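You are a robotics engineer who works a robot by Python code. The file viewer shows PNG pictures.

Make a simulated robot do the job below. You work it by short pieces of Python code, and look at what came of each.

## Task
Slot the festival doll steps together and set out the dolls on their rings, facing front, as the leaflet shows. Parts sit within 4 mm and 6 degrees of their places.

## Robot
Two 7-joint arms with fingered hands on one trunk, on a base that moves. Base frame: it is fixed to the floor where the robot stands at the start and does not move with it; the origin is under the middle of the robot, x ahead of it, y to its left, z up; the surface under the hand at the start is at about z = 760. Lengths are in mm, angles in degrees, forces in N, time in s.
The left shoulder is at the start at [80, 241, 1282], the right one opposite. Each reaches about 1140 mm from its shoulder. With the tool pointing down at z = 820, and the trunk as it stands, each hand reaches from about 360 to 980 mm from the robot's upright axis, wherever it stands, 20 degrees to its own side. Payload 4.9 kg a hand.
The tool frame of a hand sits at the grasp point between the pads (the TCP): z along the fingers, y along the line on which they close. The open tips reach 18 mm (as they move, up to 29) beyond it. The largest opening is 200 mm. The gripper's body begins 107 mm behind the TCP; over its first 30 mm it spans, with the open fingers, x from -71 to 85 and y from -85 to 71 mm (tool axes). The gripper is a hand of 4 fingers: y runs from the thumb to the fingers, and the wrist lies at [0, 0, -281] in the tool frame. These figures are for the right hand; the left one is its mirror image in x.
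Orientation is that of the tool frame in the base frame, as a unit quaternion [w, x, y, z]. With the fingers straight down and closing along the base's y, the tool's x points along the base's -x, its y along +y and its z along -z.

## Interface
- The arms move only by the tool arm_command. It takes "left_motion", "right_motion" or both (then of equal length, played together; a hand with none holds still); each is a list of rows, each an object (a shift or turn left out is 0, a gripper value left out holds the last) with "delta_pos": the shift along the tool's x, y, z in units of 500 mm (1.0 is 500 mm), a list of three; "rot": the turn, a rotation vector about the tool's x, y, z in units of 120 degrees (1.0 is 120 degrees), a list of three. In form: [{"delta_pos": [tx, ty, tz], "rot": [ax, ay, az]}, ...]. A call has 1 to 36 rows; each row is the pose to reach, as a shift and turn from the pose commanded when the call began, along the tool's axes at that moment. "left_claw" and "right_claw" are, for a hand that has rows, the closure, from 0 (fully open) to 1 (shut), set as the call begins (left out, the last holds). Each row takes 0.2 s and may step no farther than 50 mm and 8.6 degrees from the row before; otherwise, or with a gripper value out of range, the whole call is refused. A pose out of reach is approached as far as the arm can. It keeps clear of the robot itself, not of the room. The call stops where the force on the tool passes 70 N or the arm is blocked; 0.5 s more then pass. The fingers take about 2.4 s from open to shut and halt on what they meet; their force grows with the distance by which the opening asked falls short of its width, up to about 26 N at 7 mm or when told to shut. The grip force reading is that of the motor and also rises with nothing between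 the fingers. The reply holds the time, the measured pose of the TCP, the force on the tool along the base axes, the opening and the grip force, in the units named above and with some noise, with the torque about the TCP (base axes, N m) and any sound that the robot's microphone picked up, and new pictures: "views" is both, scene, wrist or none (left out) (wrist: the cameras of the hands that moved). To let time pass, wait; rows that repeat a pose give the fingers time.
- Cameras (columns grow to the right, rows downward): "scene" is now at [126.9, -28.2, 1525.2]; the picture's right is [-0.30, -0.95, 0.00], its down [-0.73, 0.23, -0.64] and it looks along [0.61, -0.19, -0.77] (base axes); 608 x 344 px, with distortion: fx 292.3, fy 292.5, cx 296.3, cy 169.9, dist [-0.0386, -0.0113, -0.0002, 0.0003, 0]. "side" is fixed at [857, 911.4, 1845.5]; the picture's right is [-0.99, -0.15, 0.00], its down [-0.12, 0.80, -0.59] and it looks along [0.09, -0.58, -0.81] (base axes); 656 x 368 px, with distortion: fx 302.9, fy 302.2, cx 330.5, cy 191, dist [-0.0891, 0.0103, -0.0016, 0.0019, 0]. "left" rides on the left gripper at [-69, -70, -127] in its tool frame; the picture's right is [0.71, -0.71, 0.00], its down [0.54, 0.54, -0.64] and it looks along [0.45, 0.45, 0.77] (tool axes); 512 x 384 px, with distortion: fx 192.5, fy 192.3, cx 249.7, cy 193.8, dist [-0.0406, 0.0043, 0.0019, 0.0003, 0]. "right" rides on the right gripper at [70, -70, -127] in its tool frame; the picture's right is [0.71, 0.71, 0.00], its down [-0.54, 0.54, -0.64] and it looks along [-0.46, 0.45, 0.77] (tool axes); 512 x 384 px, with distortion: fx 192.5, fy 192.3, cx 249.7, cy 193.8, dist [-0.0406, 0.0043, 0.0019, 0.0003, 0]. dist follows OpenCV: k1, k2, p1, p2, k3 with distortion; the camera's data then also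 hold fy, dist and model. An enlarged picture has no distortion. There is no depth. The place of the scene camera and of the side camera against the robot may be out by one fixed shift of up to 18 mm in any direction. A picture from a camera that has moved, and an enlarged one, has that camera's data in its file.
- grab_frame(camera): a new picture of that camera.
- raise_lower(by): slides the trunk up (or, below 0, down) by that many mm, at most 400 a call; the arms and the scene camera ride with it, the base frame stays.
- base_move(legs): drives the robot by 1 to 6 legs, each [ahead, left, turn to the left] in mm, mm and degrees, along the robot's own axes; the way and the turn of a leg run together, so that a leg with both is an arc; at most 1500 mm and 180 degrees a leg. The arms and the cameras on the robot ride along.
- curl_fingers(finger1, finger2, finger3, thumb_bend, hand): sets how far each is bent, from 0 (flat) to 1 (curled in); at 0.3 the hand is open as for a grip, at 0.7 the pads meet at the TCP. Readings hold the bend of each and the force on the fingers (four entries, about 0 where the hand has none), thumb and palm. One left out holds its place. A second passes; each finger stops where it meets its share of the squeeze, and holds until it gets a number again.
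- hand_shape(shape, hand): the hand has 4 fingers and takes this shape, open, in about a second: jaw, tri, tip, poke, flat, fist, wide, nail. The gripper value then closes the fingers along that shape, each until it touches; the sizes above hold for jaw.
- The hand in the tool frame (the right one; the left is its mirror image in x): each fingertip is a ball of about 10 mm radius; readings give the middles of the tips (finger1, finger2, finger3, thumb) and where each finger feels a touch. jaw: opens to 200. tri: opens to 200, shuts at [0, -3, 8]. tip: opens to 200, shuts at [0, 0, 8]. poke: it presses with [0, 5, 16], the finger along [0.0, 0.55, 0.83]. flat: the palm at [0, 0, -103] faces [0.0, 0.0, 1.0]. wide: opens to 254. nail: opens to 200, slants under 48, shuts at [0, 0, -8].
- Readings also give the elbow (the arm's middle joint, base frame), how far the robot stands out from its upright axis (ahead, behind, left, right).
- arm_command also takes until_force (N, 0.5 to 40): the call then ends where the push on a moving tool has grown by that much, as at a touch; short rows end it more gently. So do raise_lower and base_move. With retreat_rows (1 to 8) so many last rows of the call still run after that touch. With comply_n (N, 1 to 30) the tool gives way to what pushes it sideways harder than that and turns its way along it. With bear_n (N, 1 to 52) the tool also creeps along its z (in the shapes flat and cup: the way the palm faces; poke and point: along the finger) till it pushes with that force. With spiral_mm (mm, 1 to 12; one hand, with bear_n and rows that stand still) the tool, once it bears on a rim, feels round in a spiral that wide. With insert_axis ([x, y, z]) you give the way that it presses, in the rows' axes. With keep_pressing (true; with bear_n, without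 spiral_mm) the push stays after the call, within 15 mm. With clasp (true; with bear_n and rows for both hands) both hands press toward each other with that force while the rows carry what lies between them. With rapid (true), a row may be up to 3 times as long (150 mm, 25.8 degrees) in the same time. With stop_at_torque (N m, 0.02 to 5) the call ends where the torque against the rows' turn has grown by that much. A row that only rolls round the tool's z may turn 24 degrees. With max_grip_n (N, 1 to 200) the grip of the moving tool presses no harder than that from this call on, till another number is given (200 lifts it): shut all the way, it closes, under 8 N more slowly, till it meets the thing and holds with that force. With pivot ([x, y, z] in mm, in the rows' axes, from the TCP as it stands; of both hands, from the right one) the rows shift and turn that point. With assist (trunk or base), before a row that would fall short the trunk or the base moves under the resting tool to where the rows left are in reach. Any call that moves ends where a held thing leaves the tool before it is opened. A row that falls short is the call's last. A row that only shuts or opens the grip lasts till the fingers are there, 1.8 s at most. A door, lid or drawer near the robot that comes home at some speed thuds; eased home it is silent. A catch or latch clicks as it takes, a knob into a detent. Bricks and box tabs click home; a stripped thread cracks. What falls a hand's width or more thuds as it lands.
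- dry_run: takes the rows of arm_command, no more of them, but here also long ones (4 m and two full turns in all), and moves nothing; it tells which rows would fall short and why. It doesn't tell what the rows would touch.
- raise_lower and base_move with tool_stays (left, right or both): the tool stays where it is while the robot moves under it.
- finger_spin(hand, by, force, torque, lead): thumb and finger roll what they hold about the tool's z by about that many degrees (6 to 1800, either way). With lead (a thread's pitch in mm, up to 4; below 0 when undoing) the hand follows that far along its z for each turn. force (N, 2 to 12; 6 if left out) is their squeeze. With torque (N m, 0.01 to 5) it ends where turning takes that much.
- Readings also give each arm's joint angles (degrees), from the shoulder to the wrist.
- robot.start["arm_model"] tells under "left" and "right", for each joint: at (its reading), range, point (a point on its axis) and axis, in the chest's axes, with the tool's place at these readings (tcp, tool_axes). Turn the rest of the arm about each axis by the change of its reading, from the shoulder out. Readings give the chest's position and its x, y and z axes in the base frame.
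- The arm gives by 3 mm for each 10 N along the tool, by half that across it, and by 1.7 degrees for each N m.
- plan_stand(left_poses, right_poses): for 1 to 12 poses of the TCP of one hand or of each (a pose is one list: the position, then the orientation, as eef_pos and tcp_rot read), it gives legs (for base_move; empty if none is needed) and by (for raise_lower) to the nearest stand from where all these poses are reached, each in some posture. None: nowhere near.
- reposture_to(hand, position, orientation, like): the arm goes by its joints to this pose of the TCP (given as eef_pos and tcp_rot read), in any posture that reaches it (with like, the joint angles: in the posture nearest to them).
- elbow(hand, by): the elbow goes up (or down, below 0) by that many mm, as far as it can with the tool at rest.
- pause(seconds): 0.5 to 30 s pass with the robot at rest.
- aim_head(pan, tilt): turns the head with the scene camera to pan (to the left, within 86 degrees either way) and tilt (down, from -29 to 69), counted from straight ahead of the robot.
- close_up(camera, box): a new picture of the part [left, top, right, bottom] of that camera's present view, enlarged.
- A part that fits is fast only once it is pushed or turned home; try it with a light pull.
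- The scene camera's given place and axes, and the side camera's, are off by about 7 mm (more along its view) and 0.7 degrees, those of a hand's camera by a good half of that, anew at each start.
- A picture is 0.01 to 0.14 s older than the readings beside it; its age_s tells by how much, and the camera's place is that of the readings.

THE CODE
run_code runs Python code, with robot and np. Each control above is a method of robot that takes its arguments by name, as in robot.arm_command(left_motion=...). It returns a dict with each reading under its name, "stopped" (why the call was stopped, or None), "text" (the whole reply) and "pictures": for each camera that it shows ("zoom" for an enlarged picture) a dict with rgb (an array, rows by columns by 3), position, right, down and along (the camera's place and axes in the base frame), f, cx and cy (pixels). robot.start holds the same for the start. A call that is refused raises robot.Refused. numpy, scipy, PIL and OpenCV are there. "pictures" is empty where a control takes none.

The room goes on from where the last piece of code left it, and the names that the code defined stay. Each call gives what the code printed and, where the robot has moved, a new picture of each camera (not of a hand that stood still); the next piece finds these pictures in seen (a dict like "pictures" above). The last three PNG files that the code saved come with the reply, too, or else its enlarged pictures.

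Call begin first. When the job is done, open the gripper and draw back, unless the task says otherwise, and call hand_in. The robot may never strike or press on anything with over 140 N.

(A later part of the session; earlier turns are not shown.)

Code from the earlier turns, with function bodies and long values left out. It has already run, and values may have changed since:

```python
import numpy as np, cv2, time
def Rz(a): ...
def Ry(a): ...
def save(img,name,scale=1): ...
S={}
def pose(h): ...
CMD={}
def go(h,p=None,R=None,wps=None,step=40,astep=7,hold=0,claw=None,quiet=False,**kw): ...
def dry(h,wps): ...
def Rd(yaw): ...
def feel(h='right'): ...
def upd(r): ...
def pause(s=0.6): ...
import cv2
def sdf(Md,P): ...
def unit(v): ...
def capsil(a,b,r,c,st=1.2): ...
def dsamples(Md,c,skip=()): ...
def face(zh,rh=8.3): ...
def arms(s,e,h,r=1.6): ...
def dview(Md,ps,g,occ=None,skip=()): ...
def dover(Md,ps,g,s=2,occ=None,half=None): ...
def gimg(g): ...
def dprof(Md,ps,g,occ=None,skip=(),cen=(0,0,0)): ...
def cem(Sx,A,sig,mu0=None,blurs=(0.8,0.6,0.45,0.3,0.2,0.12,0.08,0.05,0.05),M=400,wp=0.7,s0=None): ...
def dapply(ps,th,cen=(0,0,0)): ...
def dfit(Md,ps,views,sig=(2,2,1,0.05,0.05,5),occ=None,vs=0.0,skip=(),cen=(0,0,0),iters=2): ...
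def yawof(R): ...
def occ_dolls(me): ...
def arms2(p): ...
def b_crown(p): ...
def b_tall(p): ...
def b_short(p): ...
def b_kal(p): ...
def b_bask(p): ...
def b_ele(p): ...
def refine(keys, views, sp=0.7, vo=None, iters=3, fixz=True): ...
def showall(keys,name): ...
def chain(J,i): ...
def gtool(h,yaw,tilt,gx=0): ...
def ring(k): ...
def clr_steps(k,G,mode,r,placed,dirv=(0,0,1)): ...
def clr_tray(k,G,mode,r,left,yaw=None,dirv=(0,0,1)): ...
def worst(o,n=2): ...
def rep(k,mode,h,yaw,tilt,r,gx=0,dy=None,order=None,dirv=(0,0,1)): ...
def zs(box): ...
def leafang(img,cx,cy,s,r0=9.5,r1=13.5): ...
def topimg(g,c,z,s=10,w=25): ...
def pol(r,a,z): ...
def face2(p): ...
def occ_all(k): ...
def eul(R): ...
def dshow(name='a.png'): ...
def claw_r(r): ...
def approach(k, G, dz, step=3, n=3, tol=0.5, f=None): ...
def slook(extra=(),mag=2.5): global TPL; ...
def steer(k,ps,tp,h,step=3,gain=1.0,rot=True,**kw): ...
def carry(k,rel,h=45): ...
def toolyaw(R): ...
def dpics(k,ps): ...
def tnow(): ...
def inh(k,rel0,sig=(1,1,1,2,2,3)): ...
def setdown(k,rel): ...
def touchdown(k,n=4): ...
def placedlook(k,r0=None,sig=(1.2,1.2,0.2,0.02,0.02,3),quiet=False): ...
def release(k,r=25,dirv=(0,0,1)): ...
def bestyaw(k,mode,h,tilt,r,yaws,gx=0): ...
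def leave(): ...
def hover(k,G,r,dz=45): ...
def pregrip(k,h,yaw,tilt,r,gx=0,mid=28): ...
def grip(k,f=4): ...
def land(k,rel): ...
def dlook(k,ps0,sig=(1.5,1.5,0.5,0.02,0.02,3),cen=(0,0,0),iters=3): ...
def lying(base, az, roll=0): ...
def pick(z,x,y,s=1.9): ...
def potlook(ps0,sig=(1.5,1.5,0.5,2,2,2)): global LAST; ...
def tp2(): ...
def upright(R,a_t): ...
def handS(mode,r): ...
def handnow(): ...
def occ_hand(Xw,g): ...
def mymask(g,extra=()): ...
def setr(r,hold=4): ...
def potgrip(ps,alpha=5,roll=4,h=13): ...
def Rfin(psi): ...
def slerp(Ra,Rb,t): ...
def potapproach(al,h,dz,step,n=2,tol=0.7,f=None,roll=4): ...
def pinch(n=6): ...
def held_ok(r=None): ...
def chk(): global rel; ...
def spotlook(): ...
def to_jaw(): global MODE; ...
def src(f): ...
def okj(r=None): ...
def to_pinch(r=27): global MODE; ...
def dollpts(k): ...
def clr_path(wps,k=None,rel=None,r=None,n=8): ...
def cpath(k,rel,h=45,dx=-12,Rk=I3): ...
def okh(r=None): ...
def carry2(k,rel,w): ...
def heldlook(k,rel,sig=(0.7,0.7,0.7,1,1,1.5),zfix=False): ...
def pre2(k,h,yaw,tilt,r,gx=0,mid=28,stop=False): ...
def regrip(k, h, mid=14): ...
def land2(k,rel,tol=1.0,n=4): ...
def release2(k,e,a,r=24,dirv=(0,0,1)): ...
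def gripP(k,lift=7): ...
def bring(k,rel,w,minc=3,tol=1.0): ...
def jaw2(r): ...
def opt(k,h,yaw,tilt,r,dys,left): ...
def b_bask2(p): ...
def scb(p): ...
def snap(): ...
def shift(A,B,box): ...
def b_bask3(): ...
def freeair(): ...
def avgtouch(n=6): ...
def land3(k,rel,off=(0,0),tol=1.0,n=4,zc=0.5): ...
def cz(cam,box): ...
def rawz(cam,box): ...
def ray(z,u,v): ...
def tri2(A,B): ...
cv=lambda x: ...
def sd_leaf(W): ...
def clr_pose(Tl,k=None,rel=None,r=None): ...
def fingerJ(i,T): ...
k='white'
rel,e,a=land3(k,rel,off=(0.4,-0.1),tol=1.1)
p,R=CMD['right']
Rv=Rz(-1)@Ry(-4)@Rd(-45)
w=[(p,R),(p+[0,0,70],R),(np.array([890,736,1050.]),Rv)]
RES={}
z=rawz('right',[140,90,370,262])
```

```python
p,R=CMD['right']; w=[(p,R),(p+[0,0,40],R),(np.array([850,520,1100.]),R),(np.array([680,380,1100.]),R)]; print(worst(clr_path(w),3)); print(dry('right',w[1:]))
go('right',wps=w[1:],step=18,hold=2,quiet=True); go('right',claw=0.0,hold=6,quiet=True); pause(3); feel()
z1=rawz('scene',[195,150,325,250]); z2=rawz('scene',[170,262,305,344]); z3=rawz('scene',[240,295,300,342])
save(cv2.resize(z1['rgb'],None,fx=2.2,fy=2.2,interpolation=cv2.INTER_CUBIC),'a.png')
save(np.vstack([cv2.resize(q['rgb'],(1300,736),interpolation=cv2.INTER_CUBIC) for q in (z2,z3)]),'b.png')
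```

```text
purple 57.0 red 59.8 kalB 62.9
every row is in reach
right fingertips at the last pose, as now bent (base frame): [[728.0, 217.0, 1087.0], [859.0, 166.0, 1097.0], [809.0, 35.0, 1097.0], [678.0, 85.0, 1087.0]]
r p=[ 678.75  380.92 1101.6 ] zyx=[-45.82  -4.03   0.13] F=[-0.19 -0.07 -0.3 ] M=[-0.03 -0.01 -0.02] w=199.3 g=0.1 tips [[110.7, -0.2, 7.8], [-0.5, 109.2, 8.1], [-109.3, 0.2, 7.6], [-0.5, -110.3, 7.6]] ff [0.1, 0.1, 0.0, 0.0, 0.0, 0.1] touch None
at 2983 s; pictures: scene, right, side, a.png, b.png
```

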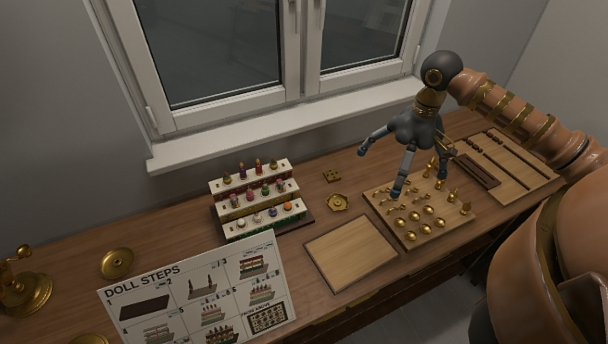

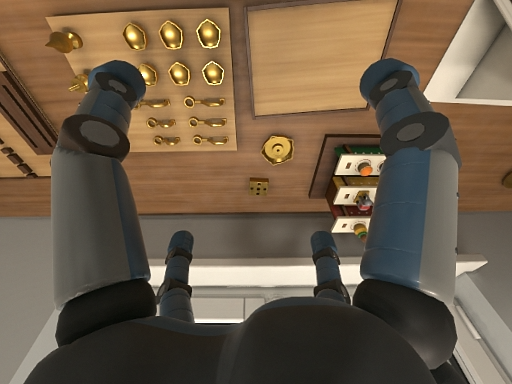

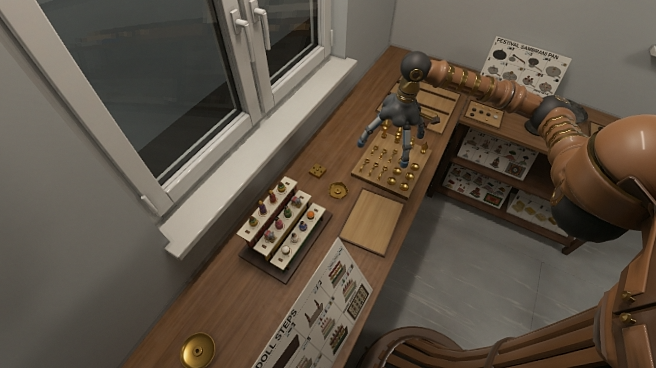

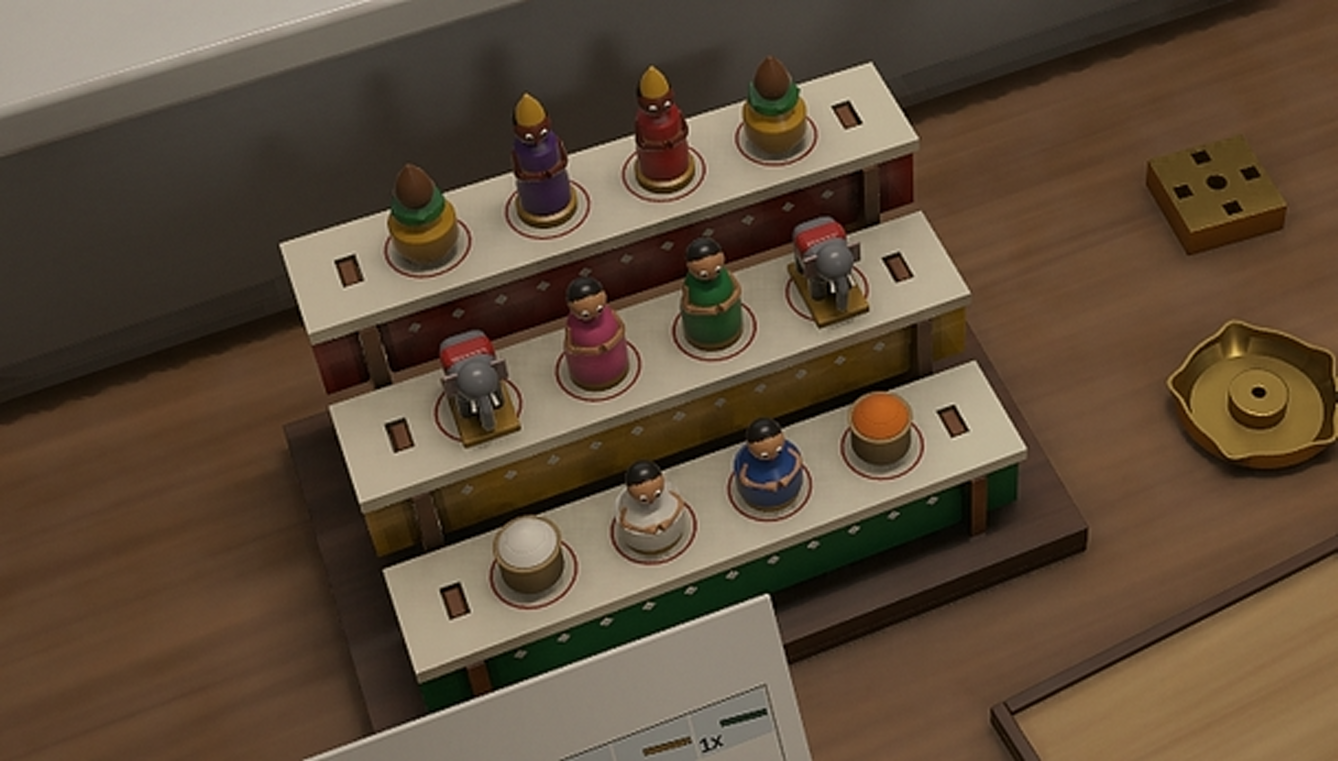

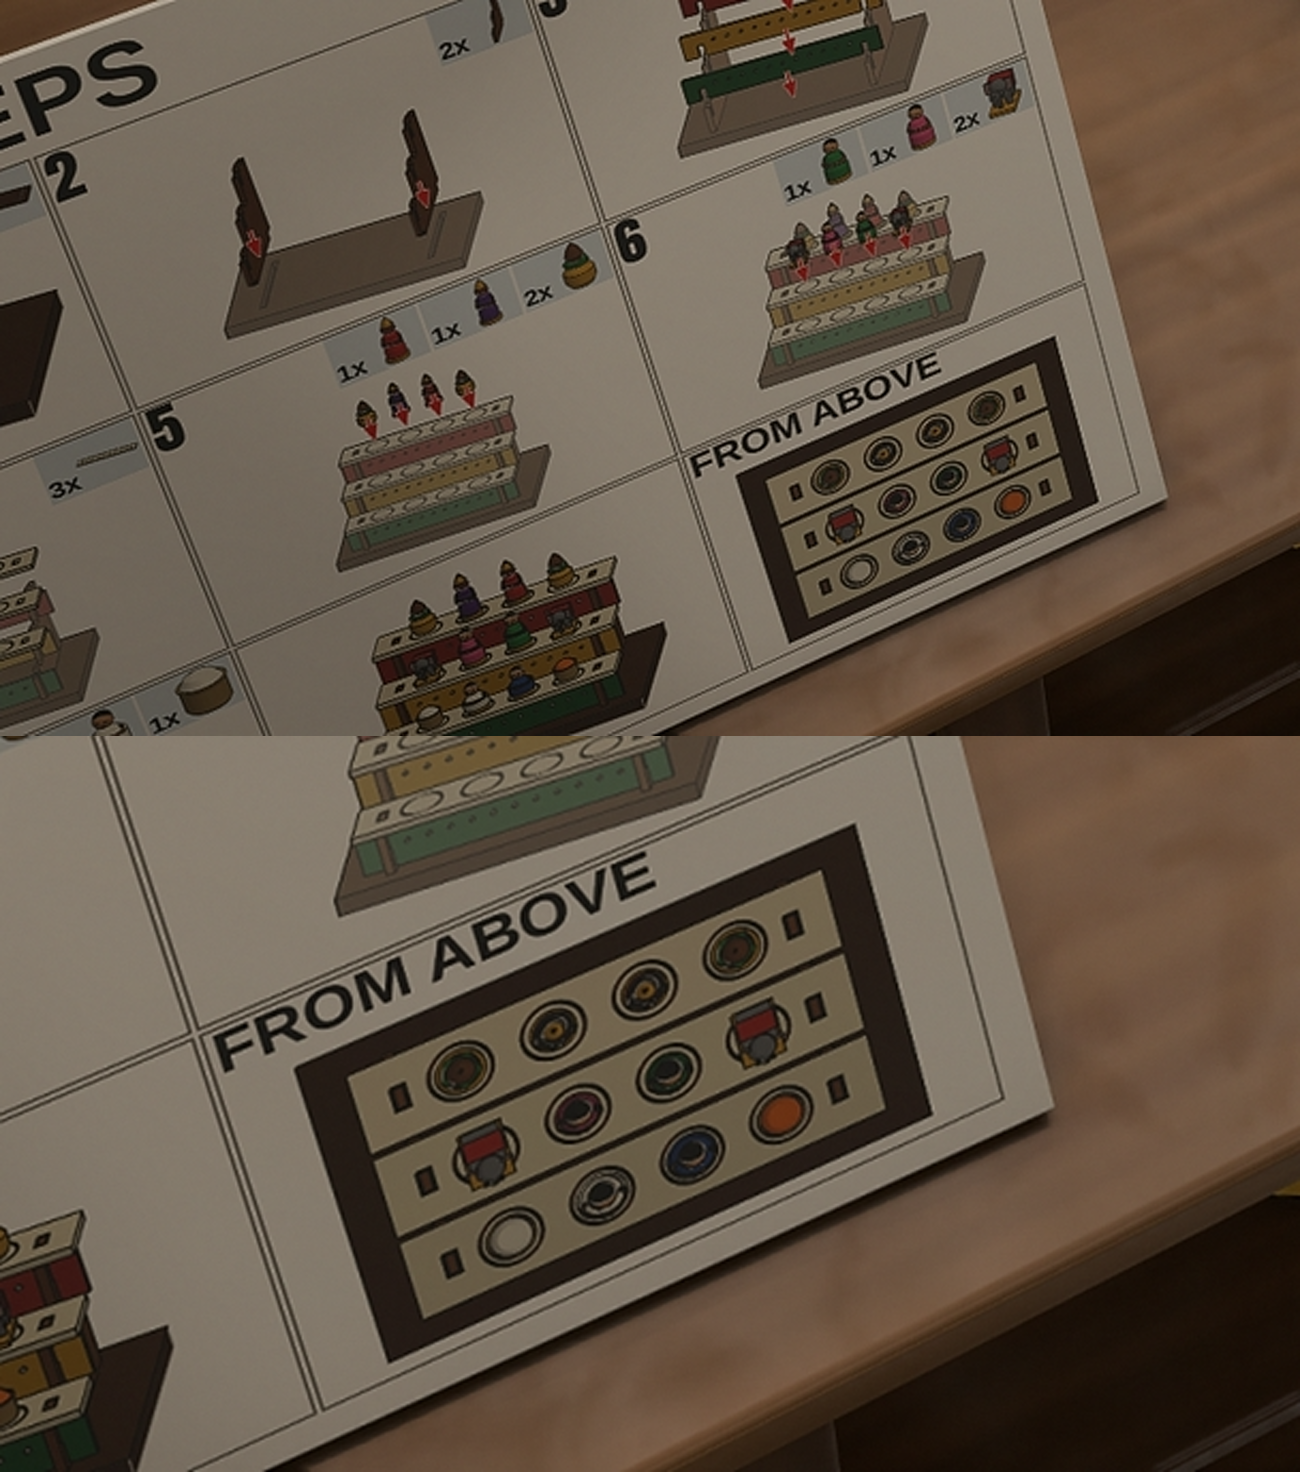

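```python
pl,Rl=pose('left'); print(pl,Rl[:,2],S.get('left_shape'),S['left_gripper_width'],S['left_force'],S['left_elbow'])
print({k_:v for k_,v in S.items() if not k_.startswith(('left','right')) and k_ not in('text','pictures')})
g=robot.grab_frame(camera='left')['pictures']['left']; save(g['rgb'],'a.png')
```

```text
as was asked; the commanded pose now lies on the row's line, as far along as the tool got", 'stopped in row 17 (right hand)': "the force on the tool changed by as much as was asked; the commanded pose now lies on the row's line, as far along as the tool got", '2.62 times; it has an f, cx and cy of its own': '', 'stopped in row 15 (right hand)': "the force on the tool changed by as much as was asked; the commanded pose now lies on the row's line, as far along as the tool got", 'stopped in row 11 (right hand)': "the force on the tool changed by as much as was asked; the commanded pose now lies on the row's line, as far along as the tool got", '3.82 times; it has an f, cx and cy of its own': '', '3.76 times; it has an f, cx and cy of its own': '', '3.63 times; it has an f, cx and cy of its own': '', '3.62 times; it has an f, cx and cy of its own': '', '3.83 times; it has an f, cx and cy of its own': '', '3.88 times; it has an f, cx and cy of its own': '', '3.77 times; it has an f, cx and cy of its own': '', '3.89 times; it has an f, cx and cy of its own': '', '3.70 times; it has an f, cx and cy of its own': '', '5.88 times; it has an f, cx and cy of its own': '', '5.92 times; it has an f, cx and cy of its own': '', '5.90 times; it has an f, cx and cy of its own': '', '5.95 times; it has an f, cx and cy of its own': '', '5.96 times; it has an f, cx and cy of its own': '', '5.97 times; it has an f, cx and cy of its own': '', '5.93 times; it has an f, cx and cy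 of its own': '', '5.94 times; it has an f, cx and cy of its own': '', '5.91 times; it has an f, cx and cy of its own': '', '5.86 times; it has an f, cx and cy of its own': '', '5.17 times; it has an f, cx and cy of its own': '', '5.89 times; it has an f, cx and cy of its own': '', '5.48 times; it has an f, cx and cy of its own': '', '5.71 times; it has an f, cx and cy of its own': '', '5.30 times; it has an f, cx and cy of its own': '', '5.01 times; it has an f, cx and cy of its own': '', '4.68 times; it has an f, cx and cy of its own': '', '4.69 times; it has an f, cx and cy of its own': '', '4.23 times; it has an f, cx and cy of its own': '', '4.18 times; it has an f, cx and cy of its own': '', '2.33 times; it has an f, cx and cy of its own': '', '2.22 times; it has an f, cx and cy of its own': '', '4.22 times; it has an f, cx and cy of its own': '', '5.09 times; it has an f, cx and cy of its own': '', '4.19 times; it has an f, cx and cy of its own': '', '2.30 times; it has an f, cx and cy of its own': '', '2.28 times; it has an f, cx and cy of its own': '', '2.37 times; it has an f, cx and cy of its own': '', '2.21 times; it has an f, cx and cy of its own': '', '2.39 times; it has an f, cx and cy of its own': '', 'stopped in row 3 (right hand)': 'the held thing left the tool; the commanded pose is now the measured one', '2.24 times; it has an f, cx and cy of its own': '', '4.16 times; it has an f, cx and cy of its own': '', '2.36 times; it has an f, cx and cy of its own': '', '2.27 times; it has an f, cx and cy of its own': '', '5.05 times; it has an f, cx and cy of its own': '', '5.19 times; it has an f, cx and cy of its own': '', '4.74 times; it has an f, cx and cy of its own': '', '4.57 times; it has an f, cx and cy of its own': '', '4.52 times; it has an f, cx and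 cy of its own': '', '4.30 times; it has an f, cx and cy of its own': '', '4.26 times; it has an f, cx and cy of its own': '', '2.32 times; it has an f, cx and cy of its own': '', '2.25 times; it has an f, cx and cy of its own': '', '2.34 times; it has an f, cx and cy of its own': '', '2.42 times; it has an f, cx and cy of its own': '', '5.06 times; it has an f, cx and cy of its own': '', '4.91 times; it has an f, cx and cy of its own': '', '4.78 times; it has an f, cx and cy of its own': '', '4.37 times; it has an f, cx and cy of its own': '', '4.13 times; it has an f, cx and cy of its own': '', '2.20 times; it has an f, cx and cy of its own': '', '2.44 times; it has an f, cx and cy of its own': '', '2.43 times; it has an f, cx and cy of its own': '', '2.41 times; it has an f, cx and cy of its own': '', '5.04 times; it has an f, cx and cy of its own': '', '4.98 times; it has an f, cx and cy of its own': '', '4.73 times; it has an f, cx and cy of its own': '', '4.14 times; it has an f, cx and cy of its own': '', '4.09 times; it has an f, cx and cy of its own': '', '4.12 times; it has an f, cx and cy of its own': '', 'heard': 'thud', '2.23 times; it has an f, cx and cy of its own': '', '2.26 times; it has an f, cx and cy of its own': '', '3.84 times; it has an f, cx and cy of its own': '', '5.00 times; it has an f, cx and cy of its own': '', '4.42 times; it has an f, cx and cy of its own': '', '4.15 times; it has an f, cx and cy of its own': '', '3.98 times; it has an f, cx and cy of its own': '', '3.94 times; it has an f, cx and cy of its own': '', '4.71 times; it has an f, cx and cy of its own': '', '4.35 times; it has an f, cx and cy of its own': '', '4.36 times; it has an f, cx and cy of its own': '', '4.07 times; it has an f, cx and cy of its own': '', '3.75 times; it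 has an f, cx and cy of its own': '', '3.87 times; it has an f, cx and cy of its own': '', '3.91 times; it has an f, cx and cy of its own': '', '2.45 times; it has an f, cx and cy of its own': '', '4.46 times; it has an f, cx and cy of its own': '', '4.63 times; it has an f, cx and cy of its own': '', '3.93 times; it has an f, cx and cy of its own': '', '3.73 times; it has an f, cx and cy of its own': '', '4.61 times; it has an f, cx and cy of its own': '', '4.65 times; it has an f, cx and cy of its own': '', '3.96 times; it has an f, cx and cy of its own': '', '3.92 times; it has an f, cx and cy of its own': '', '2.40 times; it has an f, cx and cy of its own': '', '4.72 times; it has an f, cx and cy of its own': '', '4.82 times; it has an f, cx and cy of its own': '', '4.55 times; it has an f, cx and cy of its own': '', '4.40 times; it has an f, cx and cy of its own': '', '4.17 times; it has an f, cx and cy of its own': '', '4.83 times; it has an f, cx and cy of its own': '', '4.44 times; it has an f, cx and cy of its own': '', '4.00 times; it has an f, cx and cy of its own': '', '3.99 times; it has an f, cx and cy of its own': '', '4.76 times; it has an f, cx and cy of its own': '', '4.85 times; it has an f, cx and cy of its own': '', 'stopped in row 8 (right hand)': "the force on the tool changed by as much as was asked; the commanded pose now lies on the row's line, as far along as the tool got", '4.90 times; it has an f, cx and cy of its own': '', '4.56 times; it has an f, cx and cy of its own': '', '4.60 times; it has an f, cx and cy of its own': '', '4.27 times; it has an f, cx and cy of its own': '', '4.05 times; it has an f, cx and cy of its own': '', '4.03 times; it has an f, cx and cy of its own': '', '4.01 times; it has an f, cx and cy of its own': '', '4.77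 times; it has an f, cx and cy of its own': '', '4.64 times; it has an f, cx and cy of its own': '', '4.47 times; it has an f, cx and cy of its own': '', '4.39 times; it has an f, cx and cy of its own': '', '4.45 times; it has an f, cx and cy of its own': '', '4.31 times; it has an f, cx and cy of its own': '', '4.29 times; it has an f, cx and cy of its own': '', '4.08 times; it has an f, cx and cy of its own': '', 'stopped in row 6 (right hand)': "the force on the tool changed by as much as was asked; the commanded pose now lies on the row's line, as far along as the tool got", '4.95 times; it has an f, cx and cy of its own': '', '4.48 times; it has an f, cx and cy of its own': '', '4.51 times; it has an f, cx and cy of its own': '', '4.50 times; it has an f, cx and cy of its own': '', '5.87 times; it has an f, cx and cy of its own': '', '5.80 times; it has an f, cx and cy of its own': '', '5.79 times; it has an f, cx and cy of its own': '', '5.56 times; it has an f, cx and cy of its own': '', '5.65 times; it has an f, cx and cy of its own': '', '5.64 times; it has an f, cx and cy of its own': ''}
at 2983 s; pictures: a.png
```

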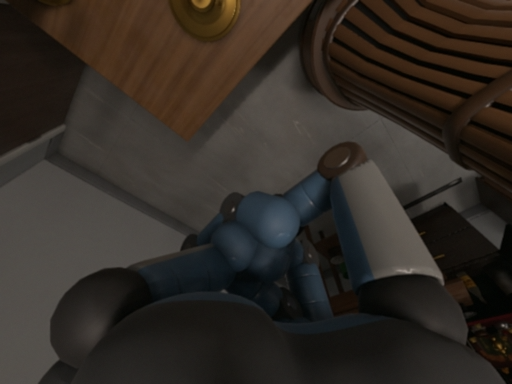

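```python
print('left',pl,'z axis',Rl[:,2],'elbow',S['left_elbow'],'force',S['left_force'])
print([(k_,S[k_]) for k_ in S if 'chest' in k_.lower() or 'base' in k_.lower()][:6])
```

```text
left [ 477.56 1399.75 1179.7 ] z axis [-0. -0. -1.] elbow [686.2, 1455.5, 1309.2] force [-0.1, -1.1, -0.8]
[('chest position', [460.4, 825.6, 1425.7]), ('chest axes', [[0.9401, -0.3408, -0.0019], [0.3408, 0.9401, 0.0002], [0.0017, -0.0009, 1.0]])]
at 2983 s; pictures: none, as the robot has not moved
```

```python
r=robot.hand_shape(shape='jaw',hand='left'); upd(r); pause(4); print(r['stopped'],S['left_gripper_width'],S['left_force'],S['right_gripper_width'])
z1=rawz('scene',[195,150,325,250]); z2=rawz('side',[225,165,345,290])
save(np.hstack([cv2.resize(q['rgb'],(980,556),interpolation=cv2.INTER_CUBIC) for q in (z1,z2)]),'a.png')
```

```text
None 199.0 [0.0, 0.0, 0.3] 199.3
at 2988 s; pictures: scene, left, side, a.png
```

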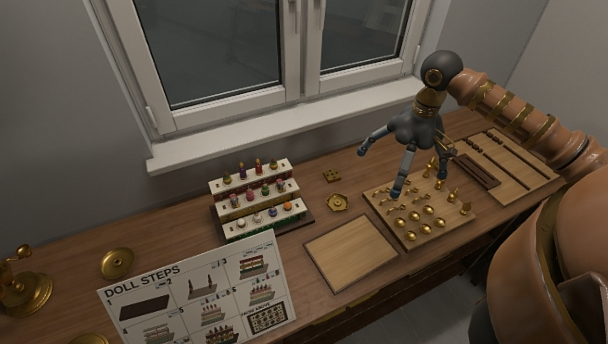

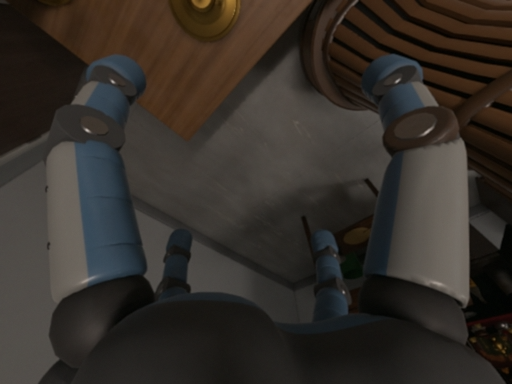

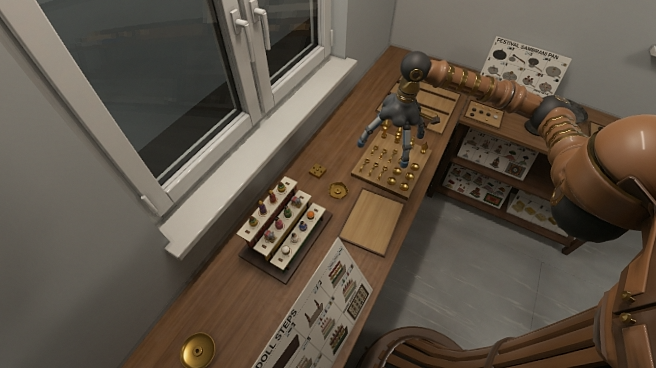

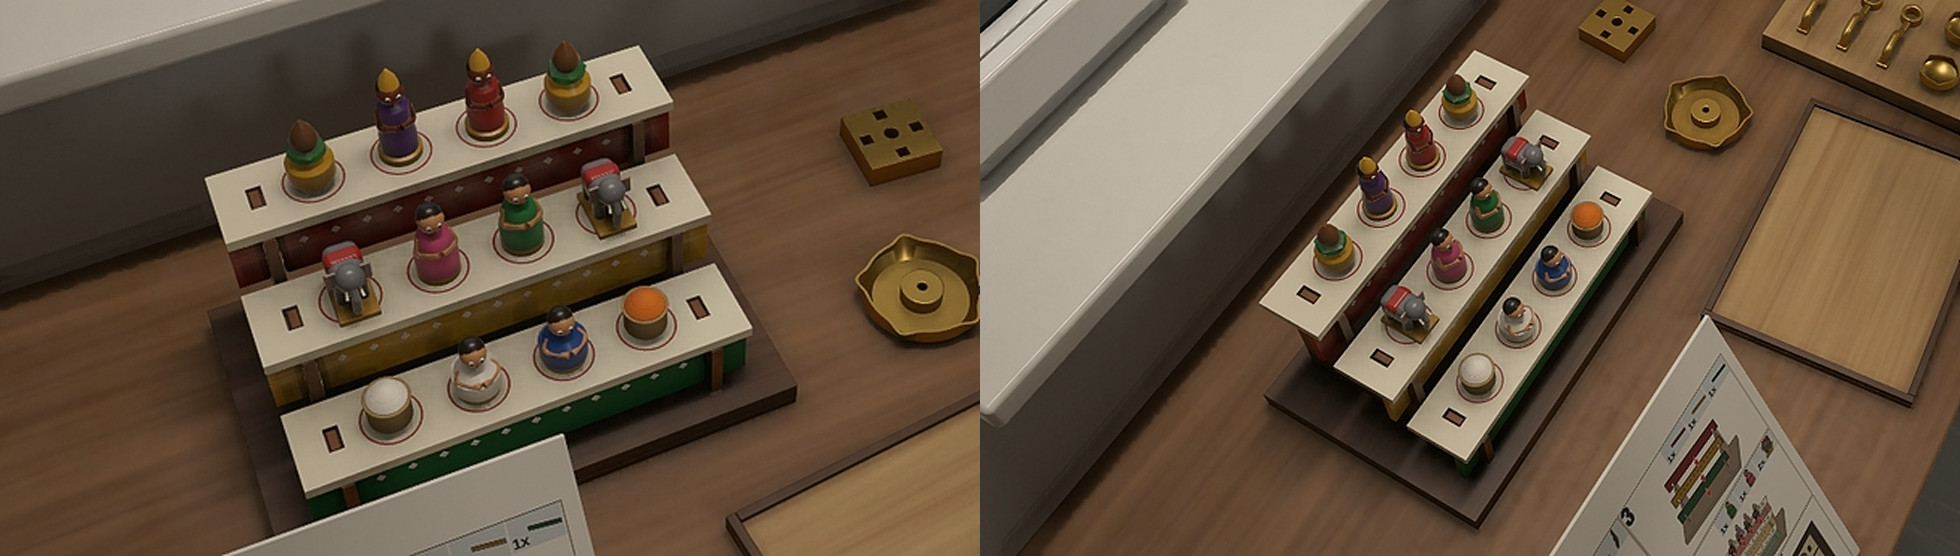

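Request:
hand_in()

```text
Handed in.
```

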